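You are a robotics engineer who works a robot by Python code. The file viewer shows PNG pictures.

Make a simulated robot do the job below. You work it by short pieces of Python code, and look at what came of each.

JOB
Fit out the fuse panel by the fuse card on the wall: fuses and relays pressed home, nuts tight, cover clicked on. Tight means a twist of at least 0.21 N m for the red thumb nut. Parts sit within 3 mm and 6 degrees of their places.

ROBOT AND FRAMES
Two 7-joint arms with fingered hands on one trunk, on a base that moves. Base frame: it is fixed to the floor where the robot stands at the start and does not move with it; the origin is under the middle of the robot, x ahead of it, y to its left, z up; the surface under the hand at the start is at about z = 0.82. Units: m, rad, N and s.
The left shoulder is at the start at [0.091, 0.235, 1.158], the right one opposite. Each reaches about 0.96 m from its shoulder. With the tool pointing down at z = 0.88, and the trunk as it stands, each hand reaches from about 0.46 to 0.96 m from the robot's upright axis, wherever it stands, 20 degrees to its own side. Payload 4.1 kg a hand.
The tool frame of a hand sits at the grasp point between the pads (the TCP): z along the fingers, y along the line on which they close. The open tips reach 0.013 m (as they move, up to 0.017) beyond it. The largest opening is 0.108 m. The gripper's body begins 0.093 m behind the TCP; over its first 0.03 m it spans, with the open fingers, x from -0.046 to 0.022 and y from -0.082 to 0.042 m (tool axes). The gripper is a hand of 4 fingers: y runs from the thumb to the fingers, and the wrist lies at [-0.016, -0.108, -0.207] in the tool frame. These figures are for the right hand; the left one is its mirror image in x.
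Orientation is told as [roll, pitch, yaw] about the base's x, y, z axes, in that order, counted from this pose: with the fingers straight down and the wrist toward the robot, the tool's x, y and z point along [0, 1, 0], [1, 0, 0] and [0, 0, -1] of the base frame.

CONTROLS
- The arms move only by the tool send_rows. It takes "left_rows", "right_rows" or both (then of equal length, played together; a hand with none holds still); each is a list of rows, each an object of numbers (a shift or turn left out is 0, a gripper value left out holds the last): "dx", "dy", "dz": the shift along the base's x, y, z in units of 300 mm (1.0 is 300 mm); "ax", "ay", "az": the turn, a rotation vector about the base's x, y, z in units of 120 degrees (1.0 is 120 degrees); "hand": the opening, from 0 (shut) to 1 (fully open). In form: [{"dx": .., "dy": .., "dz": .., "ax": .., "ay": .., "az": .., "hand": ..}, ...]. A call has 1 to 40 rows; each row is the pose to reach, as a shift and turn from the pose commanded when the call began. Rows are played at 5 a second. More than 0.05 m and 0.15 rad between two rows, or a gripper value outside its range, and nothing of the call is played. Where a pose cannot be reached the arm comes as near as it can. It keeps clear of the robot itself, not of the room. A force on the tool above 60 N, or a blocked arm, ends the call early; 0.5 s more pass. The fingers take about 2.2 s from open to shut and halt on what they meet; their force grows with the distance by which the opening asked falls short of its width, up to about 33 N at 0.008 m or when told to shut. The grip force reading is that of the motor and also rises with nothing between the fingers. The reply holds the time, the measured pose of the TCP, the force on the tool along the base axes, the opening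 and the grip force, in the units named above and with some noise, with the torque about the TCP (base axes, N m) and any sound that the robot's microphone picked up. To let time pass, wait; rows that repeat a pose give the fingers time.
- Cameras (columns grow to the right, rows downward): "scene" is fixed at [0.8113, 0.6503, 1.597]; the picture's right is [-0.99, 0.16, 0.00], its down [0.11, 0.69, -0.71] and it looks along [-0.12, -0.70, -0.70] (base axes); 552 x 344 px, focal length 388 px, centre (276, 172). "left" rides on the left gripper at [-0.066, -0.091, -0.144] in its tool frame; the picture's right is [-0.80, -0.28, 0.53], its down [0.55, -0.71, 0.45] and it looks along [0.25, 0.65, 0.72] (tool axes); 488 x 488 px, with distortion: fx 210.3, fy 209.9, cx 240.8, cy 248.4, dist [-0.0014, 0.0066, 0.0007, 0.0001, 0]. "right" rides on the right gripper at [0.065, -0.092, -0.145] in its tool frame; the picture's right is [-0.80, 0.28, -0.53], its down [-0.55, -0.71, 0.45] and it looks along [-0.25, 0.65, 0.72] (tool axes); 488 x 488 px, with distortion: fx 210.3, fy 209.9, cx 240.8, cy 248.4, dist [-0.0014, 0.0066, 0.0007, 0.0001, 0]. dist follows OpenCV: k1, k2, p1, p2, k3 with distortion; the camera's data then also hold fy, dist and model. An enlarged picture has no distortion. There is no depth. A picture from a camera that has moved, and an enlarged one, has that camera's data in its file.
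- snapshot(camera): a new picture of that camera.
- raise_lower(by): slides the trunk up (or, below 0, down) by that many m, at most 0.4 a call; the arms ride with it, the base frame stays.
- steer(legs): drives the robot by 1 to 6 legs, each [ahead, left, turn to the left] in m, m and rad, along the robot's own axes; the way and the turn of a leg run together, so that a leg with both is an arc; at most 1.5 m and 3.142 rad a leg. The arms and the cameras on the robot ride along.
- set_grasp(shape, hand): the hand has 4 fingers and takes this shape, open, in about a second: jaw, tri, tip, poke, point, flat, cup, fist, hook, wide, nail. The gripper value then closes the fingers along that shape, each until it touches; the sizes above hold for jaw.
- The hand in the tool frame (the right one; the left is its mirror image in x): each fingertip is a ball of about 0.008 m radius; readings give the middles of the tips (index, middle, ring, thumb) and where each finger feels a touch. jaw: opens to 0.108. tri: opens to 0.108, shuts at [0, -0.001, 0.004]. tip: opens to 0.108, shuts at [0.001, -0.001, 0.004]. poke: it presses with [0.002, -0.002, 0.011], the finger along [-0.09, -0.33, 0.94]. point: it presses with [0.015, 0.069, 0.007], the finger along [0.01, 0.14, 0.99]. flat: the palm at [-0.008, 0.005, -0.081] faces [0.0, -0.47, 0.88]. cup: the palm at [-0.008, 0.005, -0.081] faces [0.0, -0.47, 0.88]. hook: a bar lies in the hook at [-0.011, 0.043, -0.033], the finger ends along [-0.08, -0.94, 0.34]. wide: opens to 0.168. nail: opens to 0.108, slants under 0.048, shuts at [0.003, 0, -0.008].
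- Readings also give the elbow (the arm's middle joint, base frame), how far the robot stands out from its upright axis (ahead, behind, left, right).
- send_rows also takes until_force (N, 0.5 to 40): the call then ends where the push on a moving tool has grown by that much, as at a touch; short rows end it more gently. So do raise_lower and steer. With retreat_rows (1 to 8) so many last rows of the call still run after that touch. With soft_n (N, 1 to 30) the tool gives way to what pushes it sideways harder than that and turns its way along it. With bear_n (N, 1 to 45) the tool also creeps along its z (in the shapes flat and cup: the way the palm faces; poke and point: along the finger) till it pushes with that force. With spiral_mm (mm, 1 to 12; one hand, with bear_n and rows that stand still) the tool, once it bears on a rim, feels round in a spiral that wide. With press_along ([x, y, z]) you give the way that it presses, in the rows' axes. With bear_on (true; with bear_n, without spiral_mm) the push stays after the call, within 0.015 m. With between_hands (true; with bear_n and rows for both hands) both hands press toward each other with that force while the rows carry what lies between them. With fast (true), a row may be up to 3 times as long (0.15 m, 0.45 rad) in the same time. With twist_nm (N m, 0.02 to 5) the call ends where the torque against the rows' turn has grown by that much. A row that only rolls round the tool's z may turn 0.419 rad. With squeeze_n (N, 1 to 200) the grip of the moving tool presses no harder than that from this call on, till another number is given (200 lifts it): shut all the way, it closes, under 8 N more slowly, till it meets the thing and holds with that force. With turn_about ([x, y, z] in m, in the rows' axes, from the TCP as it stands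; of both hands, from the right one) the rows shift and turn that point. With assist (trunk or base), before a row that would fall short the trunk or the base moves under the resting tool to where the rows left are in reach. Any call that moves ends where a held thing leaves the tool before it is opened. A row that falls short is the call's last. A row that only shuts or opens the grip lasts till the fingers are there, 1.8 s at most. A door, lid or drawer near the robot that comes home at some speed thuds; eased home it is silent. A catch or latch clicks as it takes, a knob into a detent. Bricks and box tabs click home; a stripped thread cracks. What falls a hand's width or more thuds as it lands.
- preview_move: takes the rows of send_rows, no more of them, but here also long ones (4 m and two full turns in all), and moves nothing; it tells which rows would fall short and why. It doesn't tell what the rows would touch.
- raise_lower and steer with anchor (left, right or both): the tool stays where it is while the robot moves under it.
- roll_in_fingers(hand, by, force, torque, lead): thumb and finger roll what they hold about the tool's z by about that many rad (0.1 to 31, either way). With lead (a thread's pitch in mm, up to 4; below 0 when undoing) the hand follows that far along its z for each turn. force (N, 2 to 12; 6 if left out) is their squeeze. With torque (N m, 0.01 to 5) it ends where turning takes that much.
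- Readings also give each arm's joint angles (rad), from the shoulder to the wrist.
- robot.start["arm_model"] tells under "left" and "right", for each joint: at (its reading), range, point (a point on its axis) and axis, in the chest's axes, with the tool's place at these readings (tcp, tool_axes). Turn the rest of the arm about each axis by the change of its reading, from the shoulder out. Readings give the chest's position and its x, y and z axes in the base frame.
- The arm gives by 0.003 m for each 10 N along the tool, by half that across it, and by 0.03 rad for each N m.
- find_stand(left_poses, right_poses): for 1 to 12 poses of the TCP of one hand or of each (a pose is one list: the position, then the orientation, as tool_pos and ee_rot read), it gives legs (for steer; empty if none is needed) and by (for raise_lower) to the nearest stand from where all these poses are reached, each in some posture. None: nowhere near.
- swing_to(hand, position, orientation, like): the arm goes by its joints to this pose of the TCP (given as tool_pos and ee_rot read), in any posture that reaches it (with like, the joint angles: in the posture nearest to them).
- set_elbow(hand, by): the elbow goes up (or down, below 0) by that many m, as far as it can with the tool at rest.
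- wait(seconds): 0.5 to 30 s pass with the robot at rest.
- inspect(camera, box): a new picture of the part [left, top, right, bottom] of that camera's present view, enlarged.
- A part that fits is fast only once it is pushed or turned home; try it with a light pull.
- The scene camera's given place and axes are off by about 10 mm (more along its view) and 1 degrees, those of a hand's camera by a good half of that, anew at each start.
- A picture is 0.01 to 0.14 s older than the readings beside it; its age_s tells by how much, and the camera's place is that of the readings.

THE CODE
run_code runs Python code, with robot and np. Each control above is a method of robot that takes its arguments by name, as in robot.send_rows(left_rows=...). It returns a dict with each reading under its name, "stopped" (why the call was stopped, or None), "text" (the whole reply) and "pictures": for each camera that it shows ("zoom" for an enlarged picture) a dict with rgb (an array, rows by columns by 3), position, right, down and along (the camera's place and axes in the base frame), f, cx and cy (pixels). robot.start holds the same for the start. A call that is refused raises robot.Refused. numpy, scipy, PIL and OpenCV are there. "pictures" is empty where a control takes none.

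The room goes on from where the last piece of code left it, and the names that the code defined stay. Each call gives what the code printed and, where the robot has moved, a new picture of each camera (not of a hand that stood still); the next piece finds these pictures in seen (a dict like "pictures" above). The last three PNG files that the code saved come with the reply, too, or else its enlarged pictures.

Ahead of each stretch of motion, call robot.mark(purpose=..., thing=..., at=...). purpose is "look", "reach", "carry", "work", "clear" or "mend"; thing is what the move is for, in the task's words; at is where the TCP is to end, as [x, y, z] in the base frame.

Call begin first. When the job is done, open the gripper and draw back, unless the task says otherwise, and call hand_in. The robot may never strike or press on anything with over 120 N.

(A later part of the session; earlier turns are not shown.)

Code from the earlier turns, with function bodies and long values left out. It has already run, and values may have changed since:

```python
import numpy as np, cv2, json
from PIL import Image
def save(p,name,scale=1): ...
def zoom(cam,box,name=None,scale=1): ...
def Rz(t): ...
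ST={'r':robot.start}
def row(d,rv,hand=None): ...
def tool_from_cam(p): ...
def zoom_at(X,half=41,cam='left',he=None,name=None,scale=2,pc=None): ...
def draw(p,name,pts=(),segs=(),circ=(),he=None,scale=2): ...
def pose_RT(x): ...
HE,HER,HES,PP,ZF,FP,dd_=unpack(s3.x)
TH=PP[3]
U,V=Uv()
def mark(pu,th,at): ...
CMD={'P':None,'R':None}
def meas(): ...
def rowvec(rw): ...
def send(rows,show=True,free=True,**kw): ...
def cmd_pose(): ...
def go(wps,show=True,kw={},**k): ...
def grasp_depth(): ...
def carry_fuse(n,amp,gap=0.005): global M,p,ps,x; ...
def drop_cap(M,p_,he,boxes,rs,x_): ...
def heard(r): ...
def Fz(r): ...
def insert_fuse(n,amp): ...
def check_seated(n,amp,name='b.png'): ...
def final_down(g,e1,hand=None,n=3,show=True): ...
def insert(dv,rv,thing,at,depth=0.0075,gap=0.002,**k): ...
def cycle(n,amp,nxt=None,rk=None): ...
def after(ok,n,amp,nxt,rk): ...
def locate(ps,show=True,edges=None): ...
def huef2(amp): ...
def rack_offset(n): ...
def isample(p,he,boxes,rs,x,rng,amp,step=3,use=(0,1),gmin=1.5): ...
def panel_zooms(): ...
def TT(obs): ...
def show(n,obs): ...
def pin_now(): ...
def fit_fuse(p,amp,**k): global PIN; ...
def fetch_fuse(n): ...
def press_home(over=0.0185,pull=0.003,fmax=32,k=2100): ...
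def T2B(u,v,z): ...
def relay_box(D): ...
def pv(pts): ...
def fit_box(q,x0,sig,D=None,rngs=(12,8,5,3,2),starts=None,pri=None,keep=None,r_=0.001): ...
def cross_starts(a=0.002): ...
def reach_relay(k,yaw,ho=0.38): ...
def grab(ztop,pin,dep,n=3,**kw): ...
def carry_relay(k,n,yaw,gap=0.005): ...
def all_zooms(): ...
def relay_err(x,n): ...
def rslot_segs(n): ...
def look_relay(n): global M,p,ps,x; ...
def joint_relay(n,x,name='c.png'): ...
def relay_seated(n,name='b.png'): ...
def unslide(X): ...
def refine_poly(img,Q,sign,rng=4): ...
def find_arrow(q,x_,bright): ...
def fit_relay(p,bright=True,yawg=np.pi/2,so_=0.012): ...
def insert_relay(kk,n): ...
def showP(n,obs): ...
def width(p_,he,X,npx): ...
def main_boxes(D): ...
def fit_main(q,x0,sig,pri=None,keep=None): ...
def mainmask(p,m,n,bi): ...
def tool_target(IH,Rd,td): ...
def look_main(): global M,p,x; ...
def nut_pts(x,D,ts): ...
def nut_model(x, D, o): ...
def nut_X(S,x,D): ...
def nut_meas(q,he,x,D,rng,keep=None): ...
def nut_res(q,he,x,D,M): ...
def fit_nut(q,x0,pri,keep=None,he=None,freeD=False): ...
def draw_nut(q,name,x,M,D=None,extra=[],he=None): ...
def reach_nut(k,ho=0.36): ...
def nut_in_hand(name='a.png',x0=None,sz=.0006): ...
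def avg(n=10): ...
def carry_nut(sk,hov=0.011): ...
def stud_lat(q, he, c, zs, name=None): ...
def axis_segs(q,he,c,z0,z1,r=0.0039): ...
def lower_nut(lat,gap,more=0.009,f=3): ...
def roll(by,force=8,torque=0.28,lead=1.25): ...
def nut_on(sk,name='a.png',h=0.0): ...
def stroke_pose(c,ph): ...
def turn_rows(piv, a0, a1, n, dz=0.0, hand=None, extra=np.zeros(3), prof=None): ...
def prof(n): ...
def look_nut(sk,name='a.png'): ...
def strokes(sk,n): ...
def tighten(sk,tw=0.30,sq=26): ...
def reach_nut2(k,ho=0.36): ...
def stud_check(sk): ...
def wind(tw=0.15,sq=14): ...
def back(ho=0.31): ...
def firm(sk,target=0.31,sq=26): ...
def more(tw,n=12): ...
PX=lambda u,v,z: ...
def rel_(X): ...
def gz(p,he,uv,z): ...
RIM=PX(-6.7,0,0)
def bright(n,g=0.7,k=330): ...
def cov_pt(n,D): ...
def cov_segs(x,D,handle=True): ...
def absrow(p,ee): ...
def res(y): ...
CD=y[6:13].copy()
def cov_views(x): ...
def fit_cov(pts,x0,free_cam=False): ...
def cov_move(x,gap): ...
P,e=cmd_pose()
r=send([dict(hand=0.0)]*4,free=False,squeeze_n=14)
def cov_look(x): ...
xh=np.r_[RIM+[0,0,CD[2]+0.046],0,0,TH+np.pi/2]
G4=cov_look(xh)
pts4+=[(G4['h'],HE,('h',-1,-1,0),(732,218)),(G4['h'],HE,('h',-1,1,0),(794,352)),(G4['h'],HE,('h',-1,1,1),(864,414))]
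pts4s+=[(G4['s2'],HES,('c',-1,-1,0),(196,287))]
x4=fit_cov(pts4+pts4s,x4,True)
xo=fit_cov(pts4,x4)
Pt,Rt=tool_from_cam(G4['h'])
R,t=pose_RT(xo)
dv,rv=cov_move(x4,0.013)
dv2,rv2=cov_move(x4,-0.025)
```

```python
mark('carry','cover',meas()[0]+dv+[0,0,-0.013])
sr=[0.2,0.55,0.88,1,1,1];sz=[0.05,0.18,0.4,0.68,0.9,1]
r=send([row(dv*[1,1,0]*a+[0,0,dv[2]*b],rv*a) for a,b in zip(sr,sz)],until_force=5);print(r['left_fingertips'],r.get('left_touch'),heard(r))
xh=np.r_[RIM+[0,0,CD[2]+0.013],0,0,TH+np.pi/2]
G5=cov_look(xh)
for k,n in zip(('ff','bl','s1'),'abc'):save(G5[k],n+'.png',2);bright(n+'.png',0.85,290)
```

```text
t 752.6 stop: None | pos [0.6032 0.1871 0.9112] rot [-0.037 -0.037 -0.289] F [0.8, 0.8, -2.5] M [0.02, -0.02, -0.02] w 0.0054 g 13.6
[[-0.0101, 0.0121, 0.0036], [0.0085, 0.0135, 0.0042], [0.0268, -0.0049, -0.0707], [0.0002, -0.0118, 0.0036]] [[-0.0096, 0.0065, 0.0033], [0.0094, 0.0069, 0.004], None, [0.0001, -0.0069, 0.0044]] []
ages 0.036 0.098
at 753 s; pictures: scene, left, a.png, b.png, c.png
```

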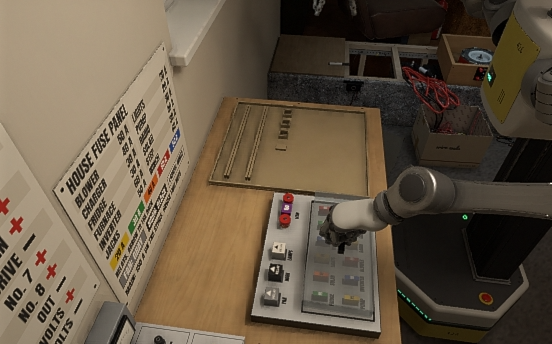

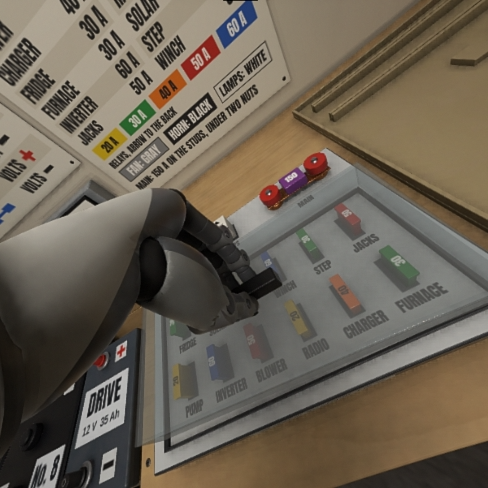

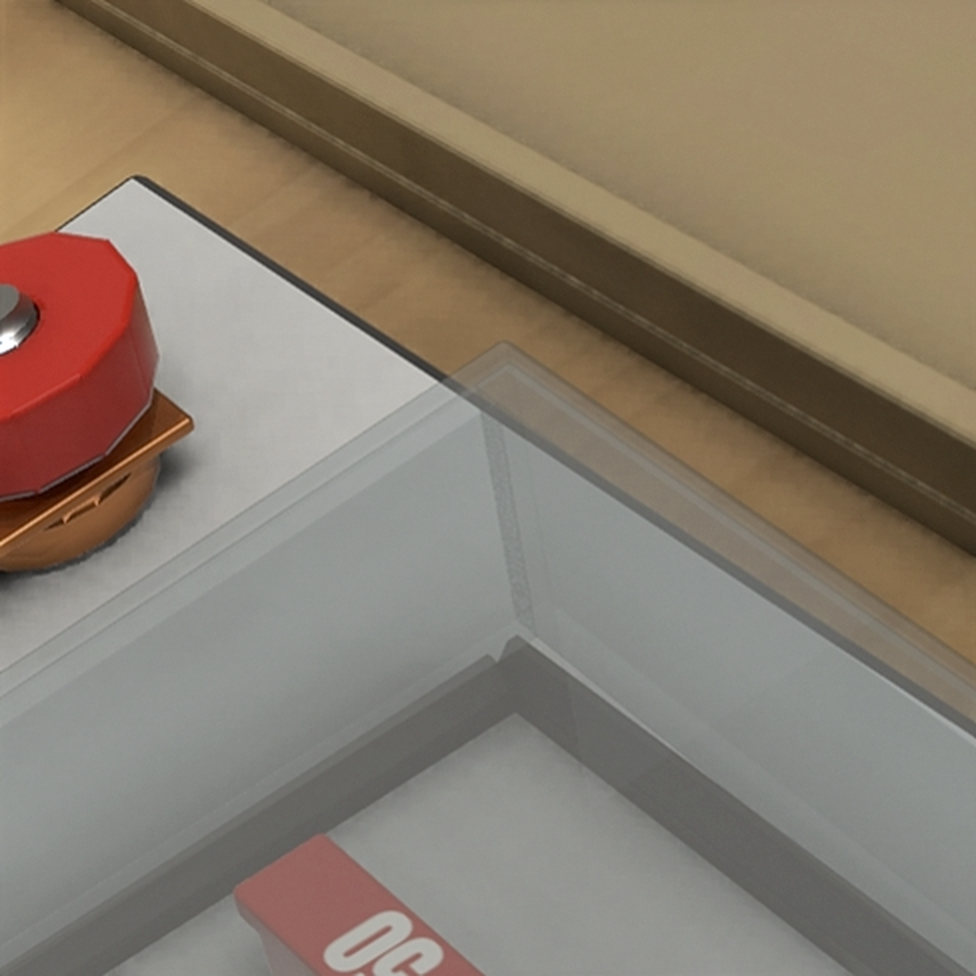

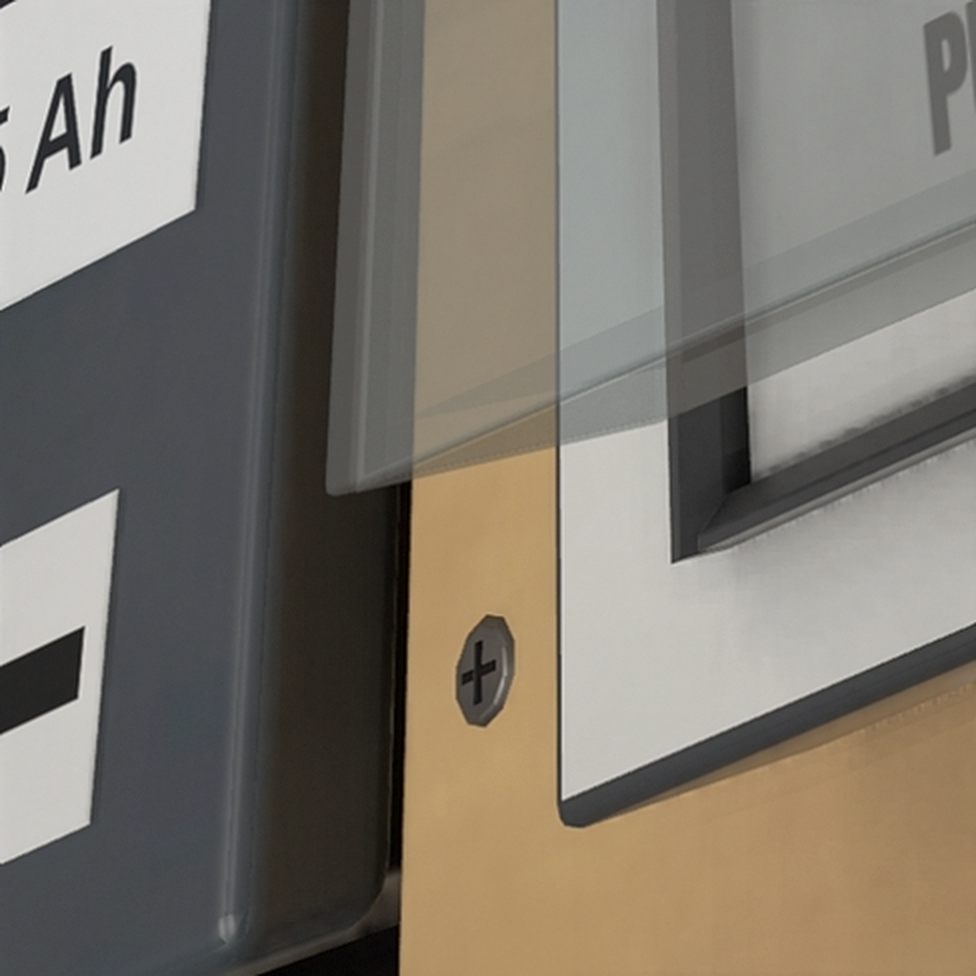

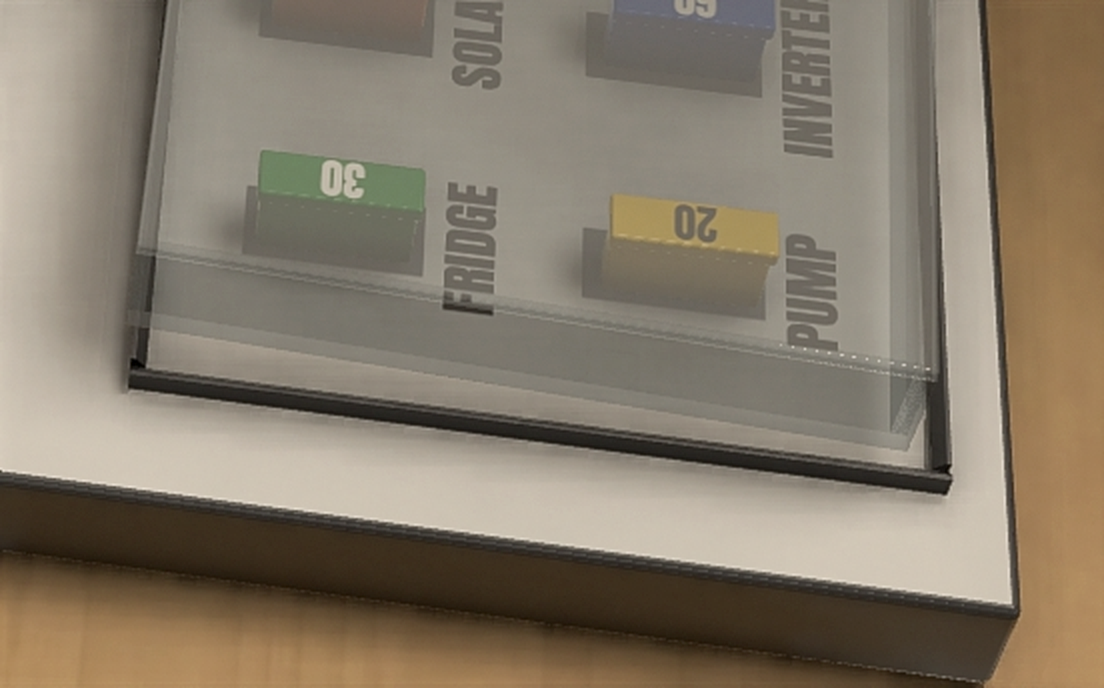

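```python
pts5=[(G5['ff'],HE,('c',-1,-1,0),(505,340)),(G5['ff'],HE,('i',-1,-1,1),(537,637)),(G5['bl'],HE,('c',1,1,0),(326,497)),(G5['bl'],HE,('c',1,1,1),(668,420))]
pts5s=[(G5['s1'],HES,('c',1,-1,1),(127,325)),(G5['s1'],HES,('c',1,1,0),(936,366)),(G5['s1'],HES,('c',1,1,1),(907,450))]
x5=fit_cov(pts5+pts5s,xh,True)
print(rel_(gz(G5['ff'],HE,(516,713),0)))
save(G5['h'],'a.png',2);bright('a.png',0.75,320);save(G5['s2'],'b.png',2)
```

```text
centre of bottom vs rim [ 1.75 -0.72 12.23] normal(u,v) [-0.0072  0.0067] yaw -0.0241 cam [ 0.3 -0.1 -0.1  0.9 -0.3 -1.4]
  res [ 0.3 -0.4 -0.3  0.3  1.7 -0.6 -1.9  0.7 -0.3  0.2  0.9  1.5 -0.5 -1.8]
[[  63.3 -145.     0. ]]
at 753 s; pictures: a.png, b.png
```

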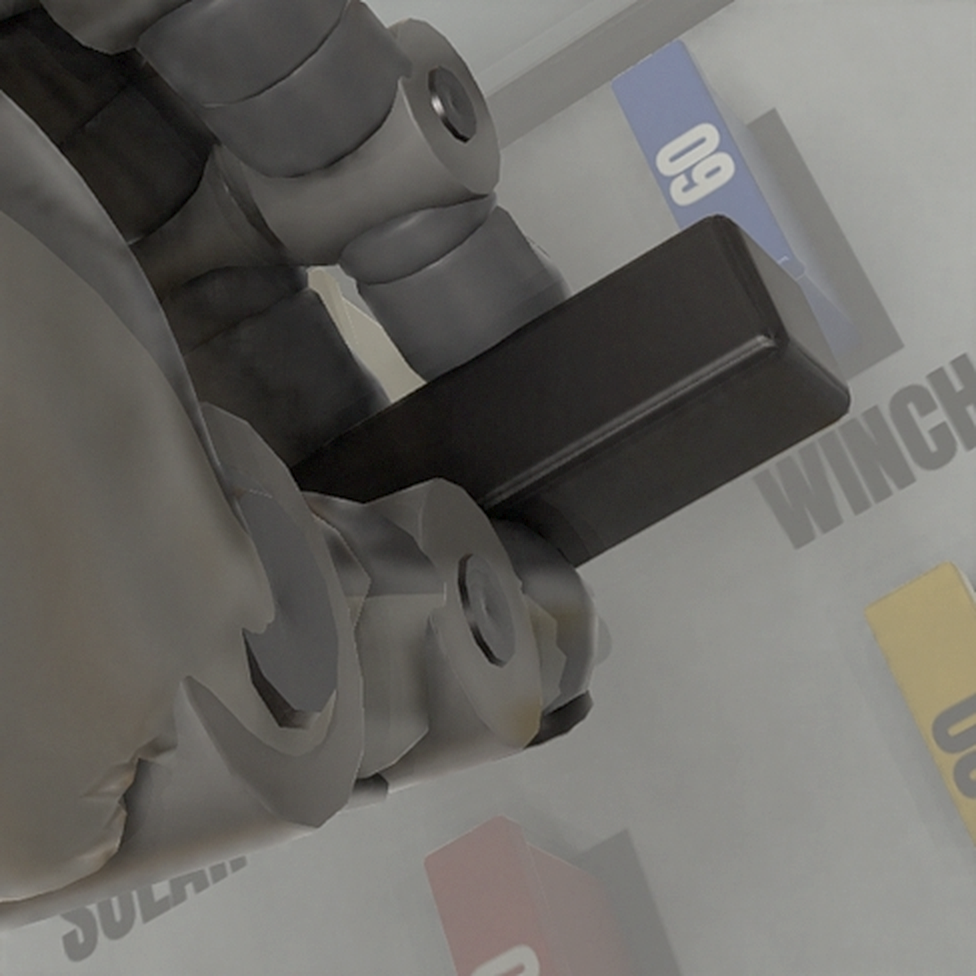

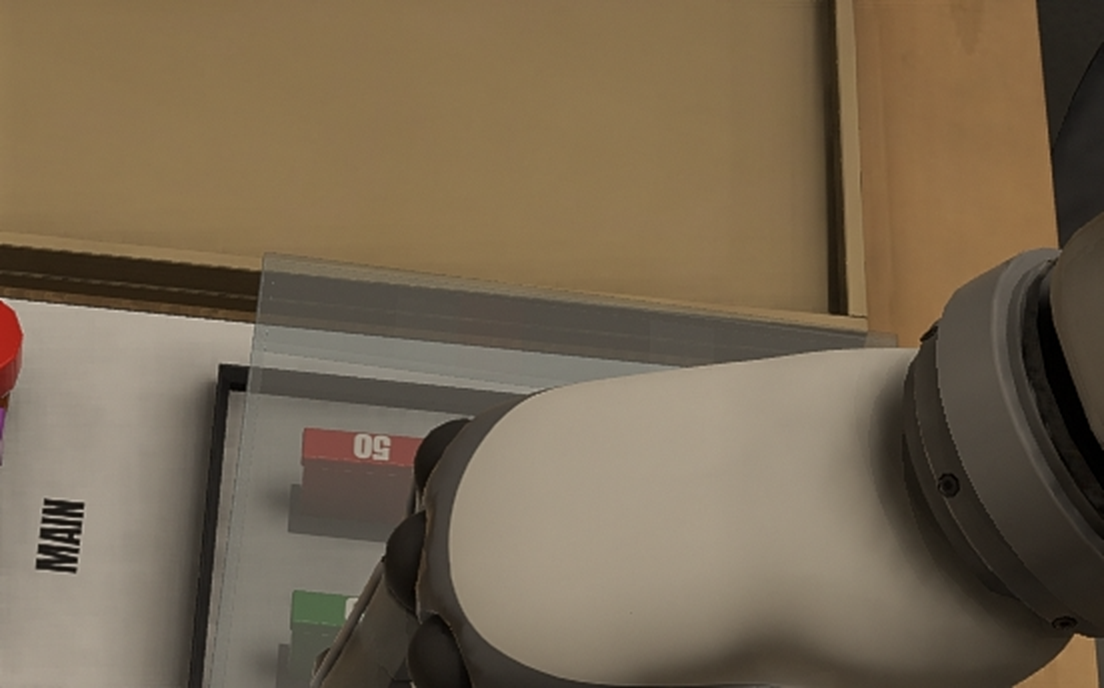

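```python
pts5+=[(G5['h'],HE,('h',-1,-1,0),(722,208)),(G5['h'],HE,('h',-1,1,0),(784,340)),(G5['h'],HE,('h',-1,1,1),(854,404))]
pts5s+=[(G5['s2'],HES,('c',-1,-1,0),(264,252)),(G5['s2'],HES,('c',-1,1,0),(896,333))]
x5=fit_cov(pts5+pts5s,x5,True)
dv,rv=cov_move(x5,0.007);print(dv@Rz(TH)*1000,rv@Rz(TH))
sr=[0.3,0.75,1,1];sz=[0.05,0.3,0.7,1]
r=send([row(dv*[1,1,0]*a+[0,0,dv[2]*b],rv*a) for a,b in zip(sr,sz)],until_force=4);print(r['left_fingertips'],r.get('left_touch'),heard(r))
xh=np.r_[RIM+[0,0,CD[2]+0.007],0,0,TH+np.pi/2]
G6=cov_look(xh)
def cov_draw(G,x):
    for k,n in zip(('ff','bl','s1'),'abc'):
        R,t=pose_RT(x);draw(G[k],n+'.png',pts=[t+R@cov_pt(('c',a,b,c),CD) for a in(1,-1) for b in(1,-1) for c in(0,1)],he=HES if k[0]=='s' else HE)
cov_draw(G6,xh)
```

```text
centre of bottom vs rim [ 0.89 -1.11 12.69] normal(u,v) [-0.0028  0.015 ] yaw -0.0292 cam [-0.4 -1.5  0.1  2.5 -0.3 -2.1]
  res [-1.2 -0.9 -0.3  0.1  0.9 -1.1 -2.4  0.6  0.5 -0.1  0.1 -0.6  2.5  2.   0.1 -0.4  0.5  2.7 -0.5 -1.3 -0.6  0.3  0.3 -1.1]
[-0.8351  0.3733 -5.6409] [0.015  0.003  0.0292]
t 753.9 stop: None | pos [0.6021 0.1868 0.9054] rot [-0.017 -0.032 -0.26 ] F [-0.4, 0.0, -2.9] M [0.01, 0.03, 0.04] w 0.0057 g 14.2
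[[-0.0101, 0.0121, 0.0036], [0.0087, 0.0118, 0.0045], [0.0268, -0.0049, -0.0707], [0.0002, -0.0118, 0.0036]] [[-0.0089, 0.007, 0.0044], [0.0087, 0.0074, 0.0047], None, [0.0, -0.0072, 0.0038]] []
ages 0.032 0.061
at 754 s; pictures: scene, left, a.png, b.png, c.png
```

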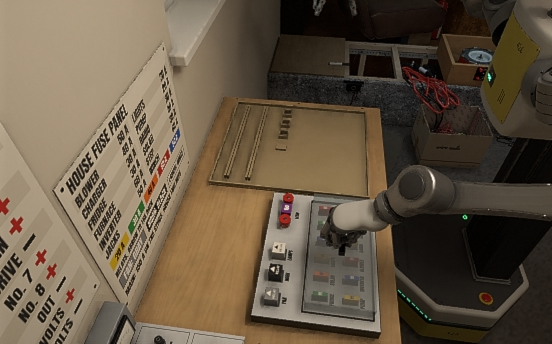

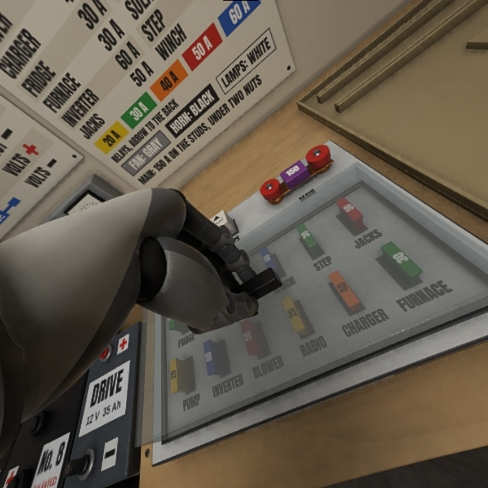

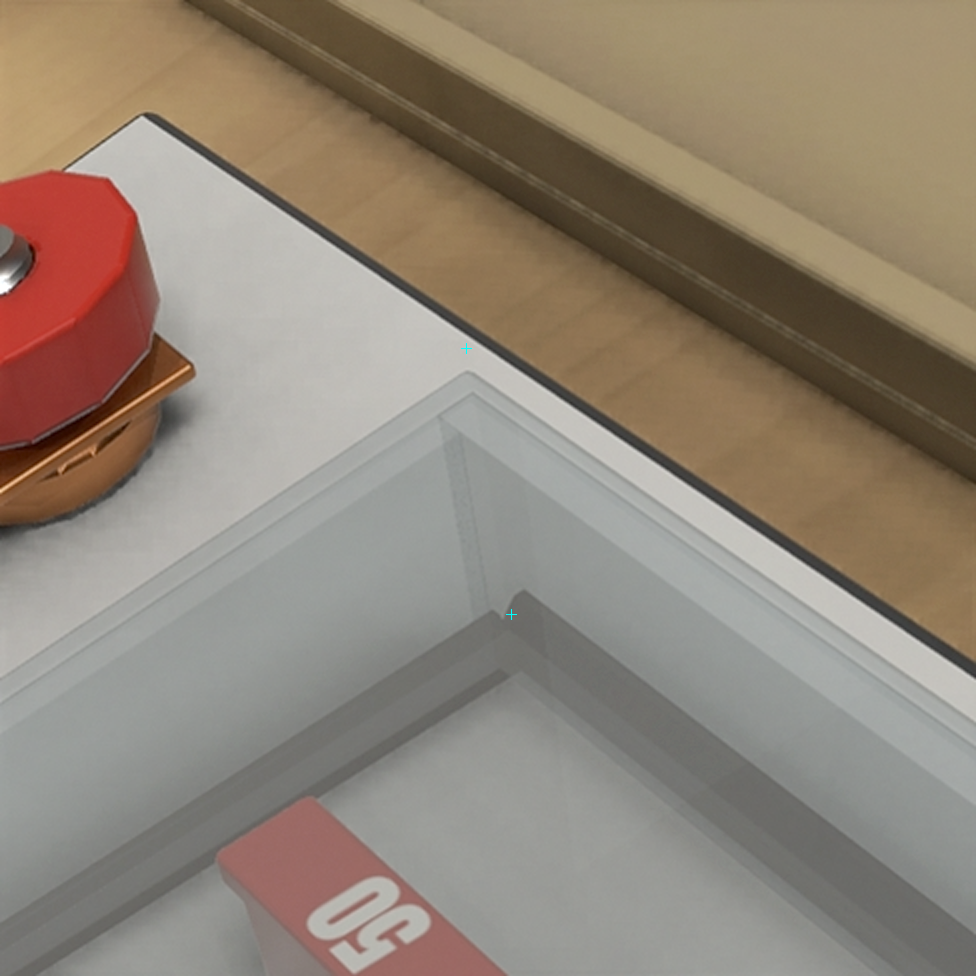

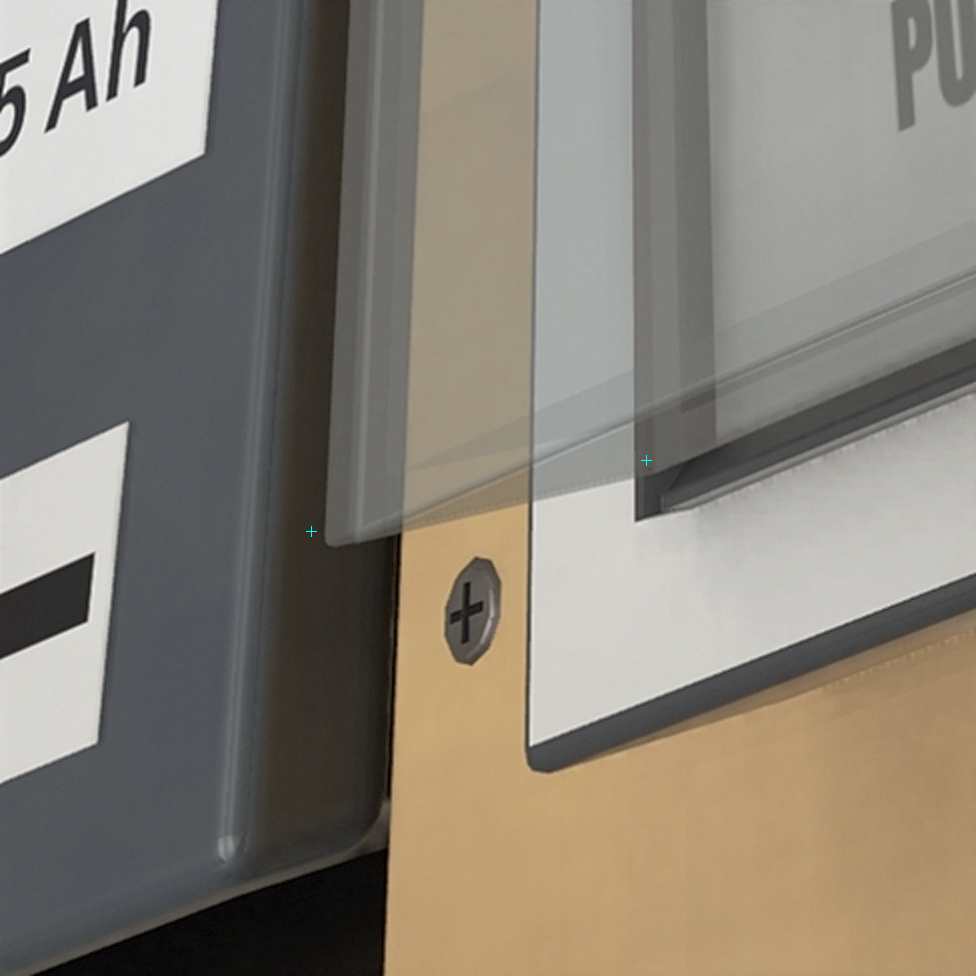

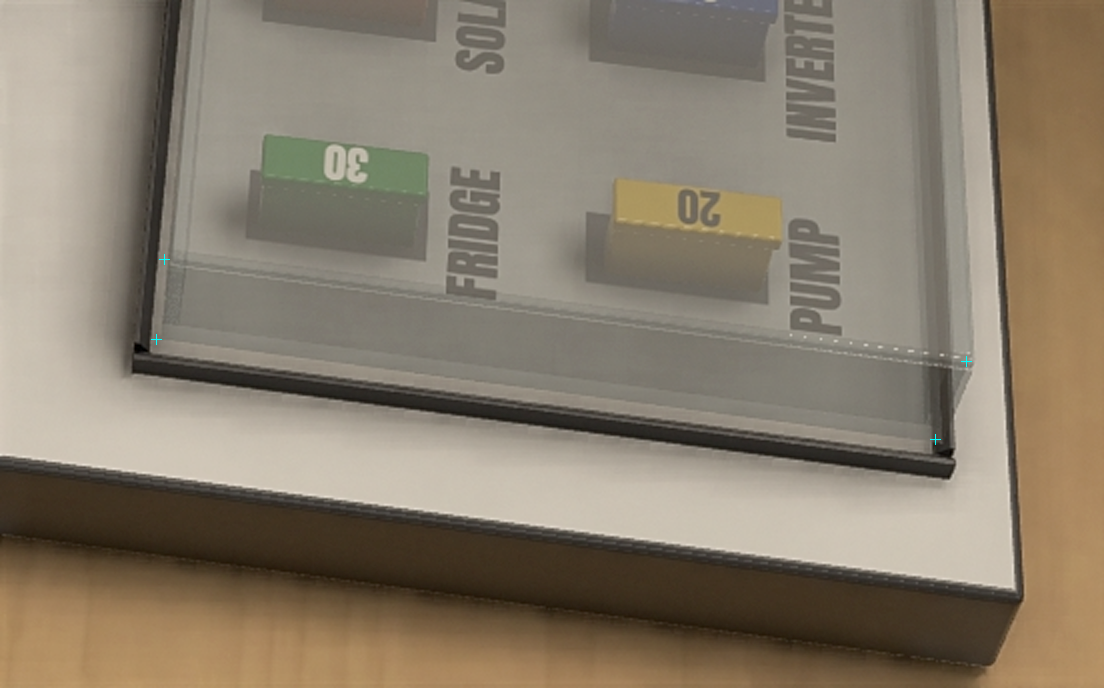

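```python
pts6=[(G6['ff'],HE,('c',-1,-1,0),(469,369)),(G6['ff'],HE,('i',-1,-1,1),(508,668)),(G6['bl'],HE,('c',1,1,0),(323,547)),(G6['bl'],HE,('c',1,1,1),(657,473))]
pts6s=[(G6['s1'],HES,('c',1,-1,1),(160,336)),(G6['s1'],HES,('c',1,1,0),(973,357)),(G6['s1'],HES,('c',1,1,1),(941,437))]
x6=fit_cov(pts6+pts6s,xh,True)
print(rel_(gz(G6['ff'],HE,(524,668),0)))
R,t=pose_RT(x6)
for a in(1,-1):
    for b in(1,-1):print(a,b,np.round((t+R@cov_pt(('c',a,b,1),CD)-RIM)@Rz(TH)*1000,1))
save(G6['s2'],'b.png',2)
```

```text
centre of bottom vs rim [-0.72 -0.57  6.45] normal(u,v) [-0.0004 -0.0042] yaw 0.0016 cam [-0.3 -0.4  0.7  0.4 -0.9 -0.7]
  res [ 1.1 -0.3 -1.1  0.2  0.2 -0.2 -0.3  0.3  0.7  0.4 -0.6  0.3 -0.2 -0.3]
[[  62.9 -146.     0. ]]
1 1 [-70.8 145.1   7. ]
1 -1 [ 68.9 145.4   7.1]
-1 1 [ -70.3 -146.5    5.8]
-1 -1 [  69.3 -146.3    5.9]
at 754 s; pictures: b.png
```

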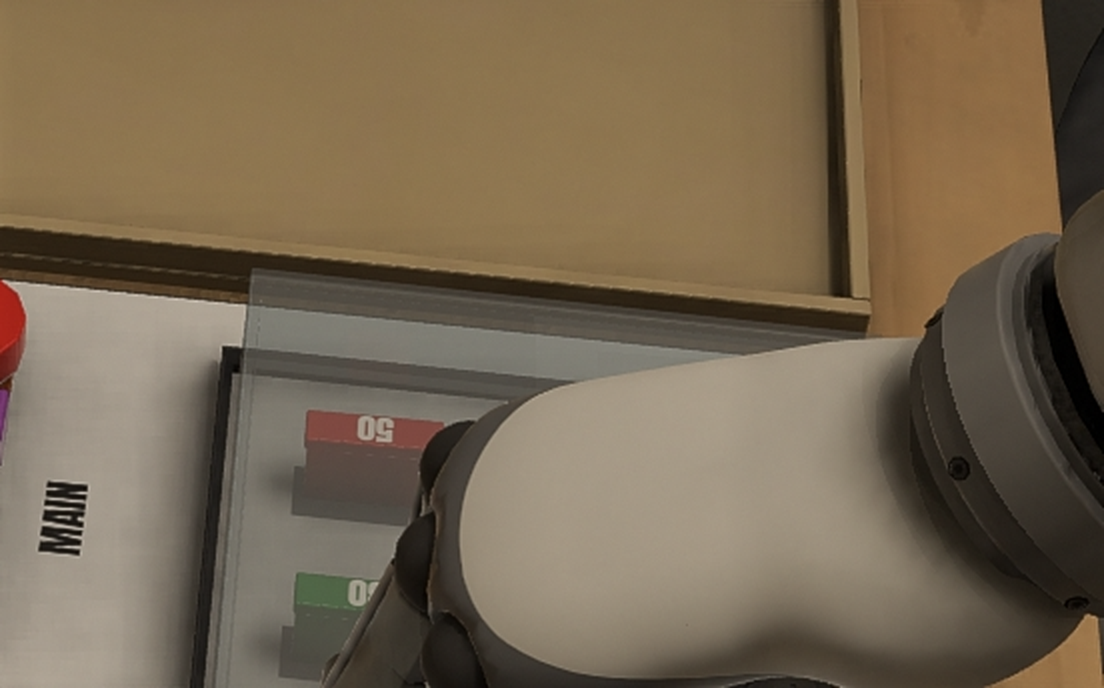

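```python
lat=0.0004*U+0.0005*V;z0=meas()[0][2]
r=send([row(lat*min(1,(i+1)/2)+[0,0,-z],np.zeros(3)) for i,z in enumerate([0.001,0.0025,0.004,0.0055,0.007,0.0085,0.010,0.0115])],free=False,until_force=7)
print('down %.1f'%((z0-meas()[0][2])*1000),r['left_fingertips'],r.get('left_touch'),heard(r))
xh=np.r_[RIM+[0,0,CD[2]],0,0,TH+np.pi/2]
G7=cov_look(xh);cov_draw(G7,xh)
```

```text
t 756.2 stop: stopped in row 8 (left hand): the force on the tool changed by as much as was asked; the commanded pose now lies on the row's line, as far along as the tool got | pos [0.6043 0.1875 0.8982] rot [-0.017 -0.032 -0.26 ] F [0.7, -2.7, -1.7] M [-0.01, -0.02, -0.01] w 0.0063 g 14.5
down 6.8 [[-0.0094, 0.0129, 0.0033], [0.0083, 0.0135, 0.0034], [0.0268, -0.0049, -0.0707], [0.0002, -0.0118, 0.0036]] [[-0.0081, 0.0068, 0.0043], [0.0092, 0.0087, 0.0043], None, [-0.0004, -0.0071, 0.0043]] ['heard: snap']
ages 0.015 0.078
at 756 s; pictures: scene, left, a.png, b.png, c.png
```

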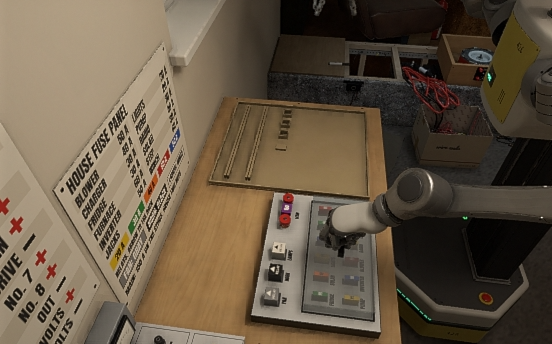

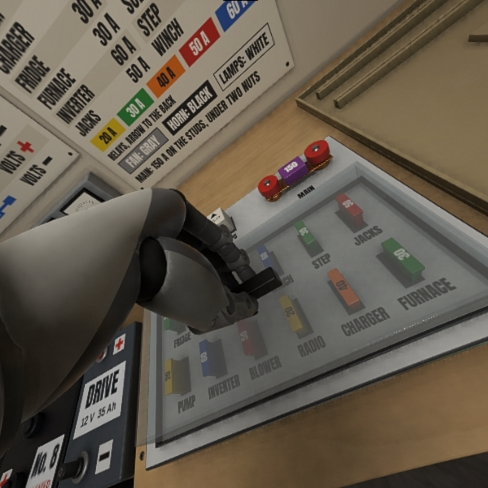

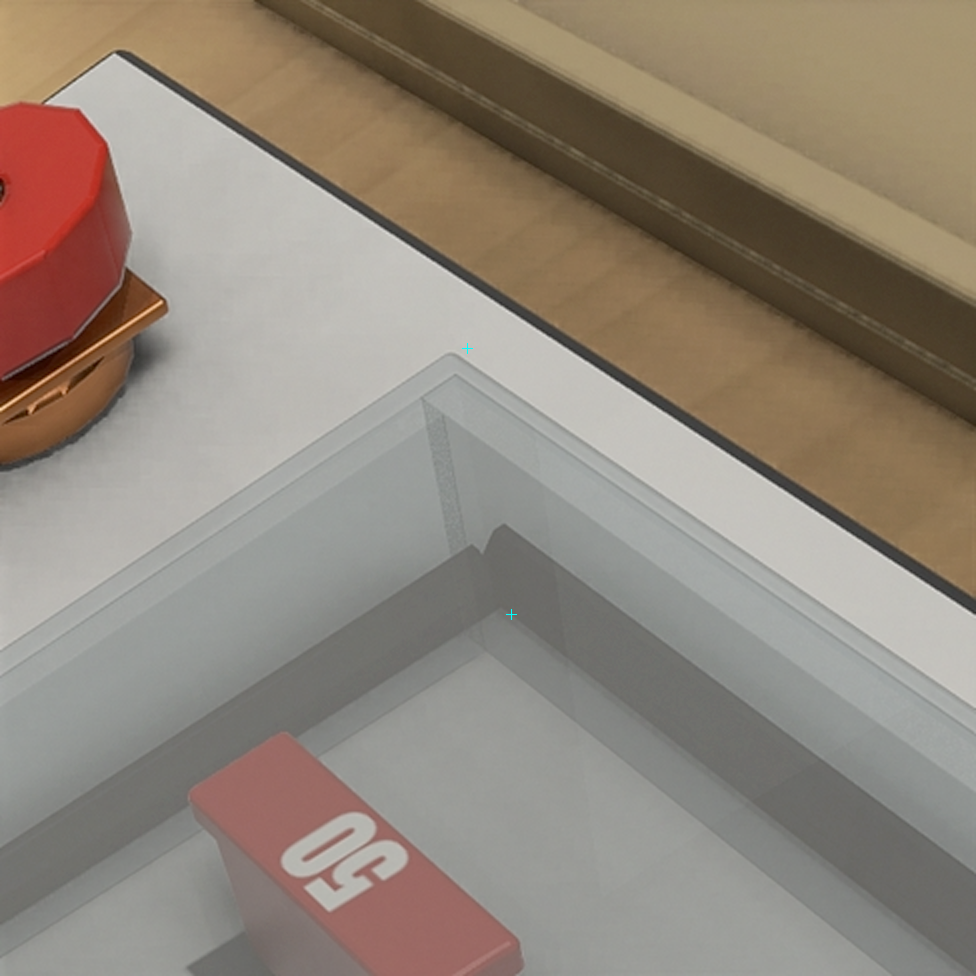

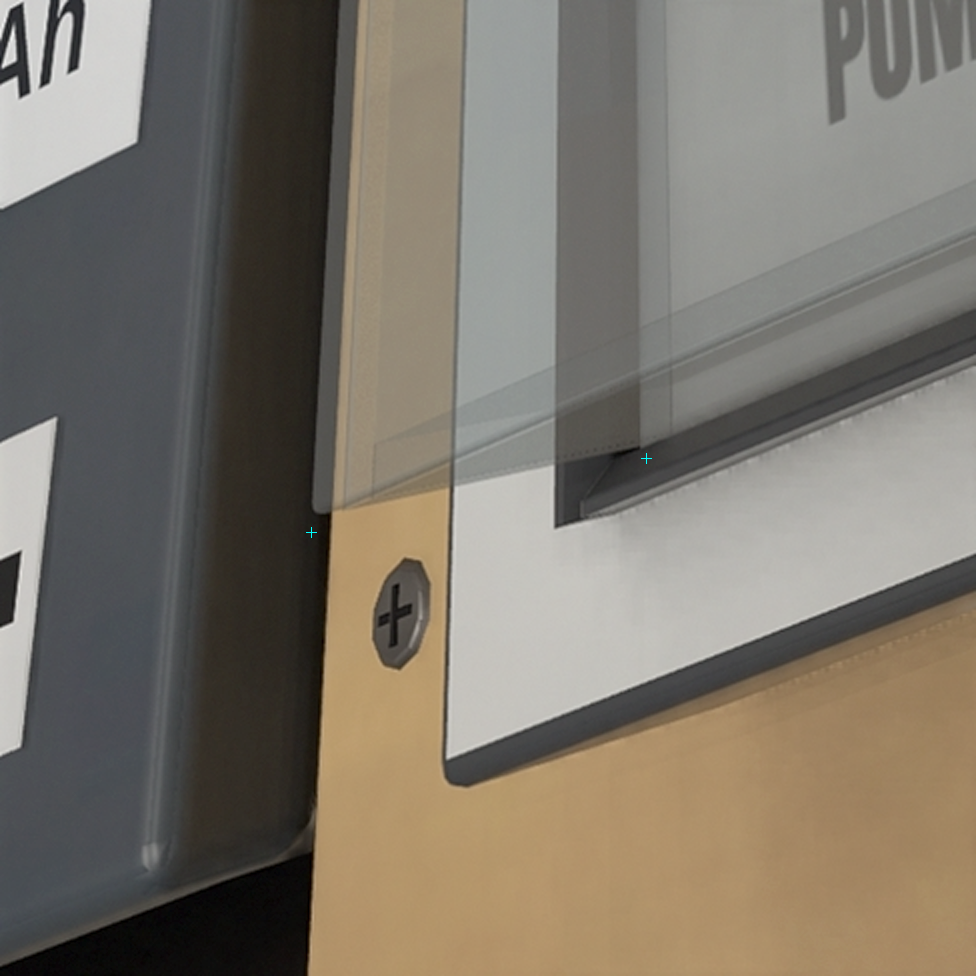

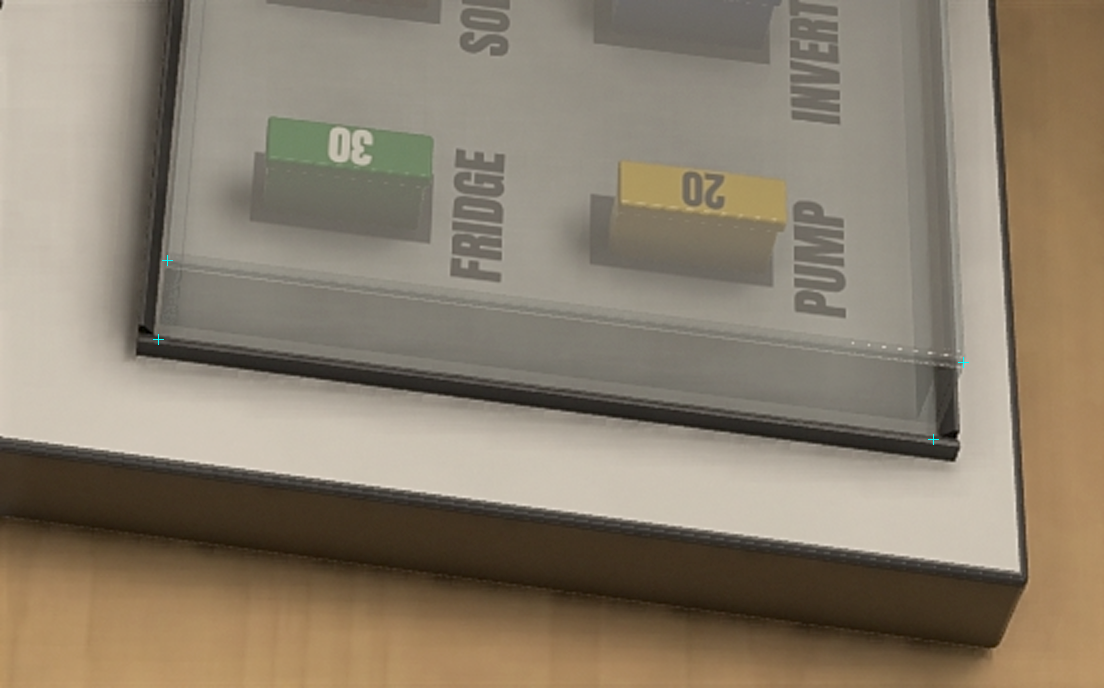

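```python
P,e=cmd_pose();mark('work','cover',P+[0,0,-0.001]);z0=meas()[0][2]
r=send([row([0,0,-z],np.zeros(3)) for z in(0.002,0.0045,0.007,0.008)],free=False,until_force=18);print('dz %.1f'%((meas()[0][2]-z0)*1000),heard(r),r.get('left_touch'))
F=r['left_ft_force'][2];z1=meas()[0][2];A=zoom_at(RIM+T2B(0,0.145,0.015),31,cam='scene');A2=zoom_at(RIM+T2B(0.06,-0.145,0.015),20,cam='scene')
up=(F/2100 if not r['stopped'] else F/2100)+0.0026
r=send([row([0,0,up*s],np.zeros(3)) for s in(0.3,0.7,1,1,1)],free=False);print('pull: rose %.1f'%((meas()[0][2]-z1)*1000),r.get('left_mean force'),heard(r),r.get('left_touch'))
B_=zoom_at(RIM+T2B(0,0.145,0.015),31,cam='scene');B2=zoom_at(RIM+T2B(0.06,-0.145,0.015),20,cam='scene')
Image.fromarray(np.vstack([np.hstack([A['rgb'],B_['rgb']]),np.hstack([A2['rgb'],B2['rgb']])]).astype(np.uint8)).save('a.png')
```

```text
t 757.5 stop: None | pos [0.6031 0.1869 0.8962] rot [-0.015 -0.035 -0.261] F [-1.0, 2.4, 16.2] M [0.04, 0.14, -0.04] w 0.0062 g 14.5
dz -1.1 [] [[-0.0086, 0.0069, 0.0038], [0.0087, 0.0079, 0.0025], None, [-0.0013, -0.0093, 0.0068]]
t 759.0 stop: None | pos [0.6042 0.1884 0.8988] rot [-0.018 -0.031 -0.26 ] F [-0.4, -2.2, -7.3] M [0.01, 0.0, 0.01] w 0.0058 g 13.8
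pull: rose 2.0 [-0.67, -2.8, -6.97] [] [[-0.0086, 0.0063, 0.0041], [0.0093, 0.0079, 0.0044], None, [-0.0003, -0.0061, 0.0037]]
at 759 s; pictures: scene, a.png
```

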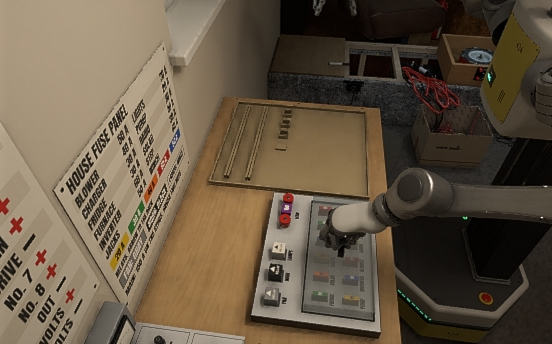

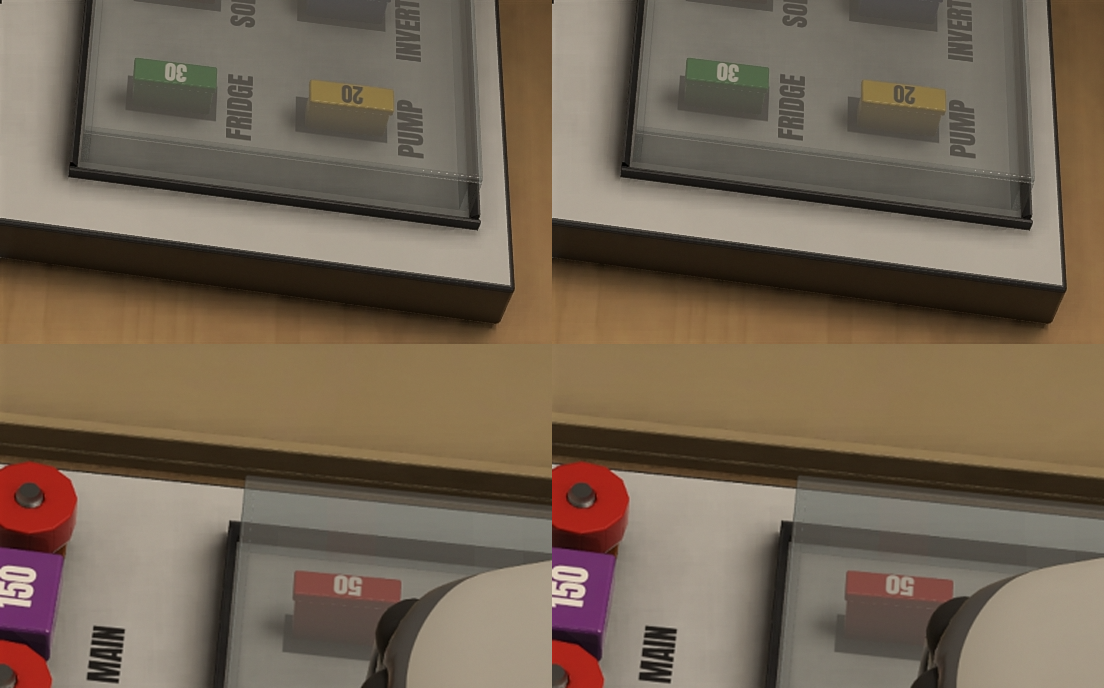

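```python
P,e=meas()[0],cmd_pose()[1];end=P+[0,0,0.16]-0.05*V+0.01*U
mark('clear','cover',end)
send([row([0,0,-0.001],np.zeros(3),0.2)],free=False,show=False,squeeze_n=200)
CMD['P'],CMD['R']=meas();P,e=cmd_pose()
go([(P+[0,0,0.04],e,0.35),(end,np.array([0,0,TH]),1.0)],blend=0.025,vmax=0.035)
print(heard(ST['r']),ST['r'].get('left_touch'))
zoom('scene',[215,180,415,345],'a.png',2)
zoom('scene',[245,185,345,247],'b.png',2)
zoom('scene',[0,0,552,344],'c.png',2);
```

```text
t 762.2 stop: None | pos [0.6007 0.1371 1.058 ] rot [-0.004 -0.004 -0.272] F [-0.4, -1.3, -0.3] M [0.04, 0.01, -0.01] w 0.0702 g 0.1
  rows 9 err mm [ 1.09 -0.34 -1.16] rot [-0.0052 -0.0012 -0.0009]
[] None
Traceback (most recent call last):
  File "code145", line 8, in <module>
    zoom('scene',[215,180,415,345],'a.png',2)
    ~~~~^^^^^^^^^^^^^^^^^^^^^^^^^^^^^^^^^^^^^
  File "code1", line 12, in zoom
    r=robot.inspect(camera=cam,box=box)
Refused: 345 is not a number from 0 to 344
at 763 s; pictures: scene, left
```

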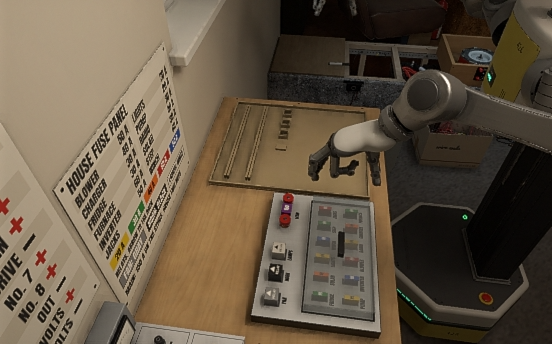

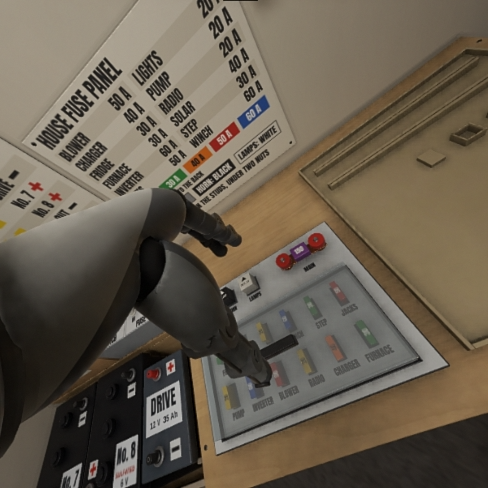

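```python
zoom('scene',[230,184,400,340],'a.png',3)
zoom('left',[265,215,345,295],'b.png',2)
zoom('left',[10,0,310,230],'c.png',2);
```

```text
at 763 s; pictures: a.png, b.png, c.png
```

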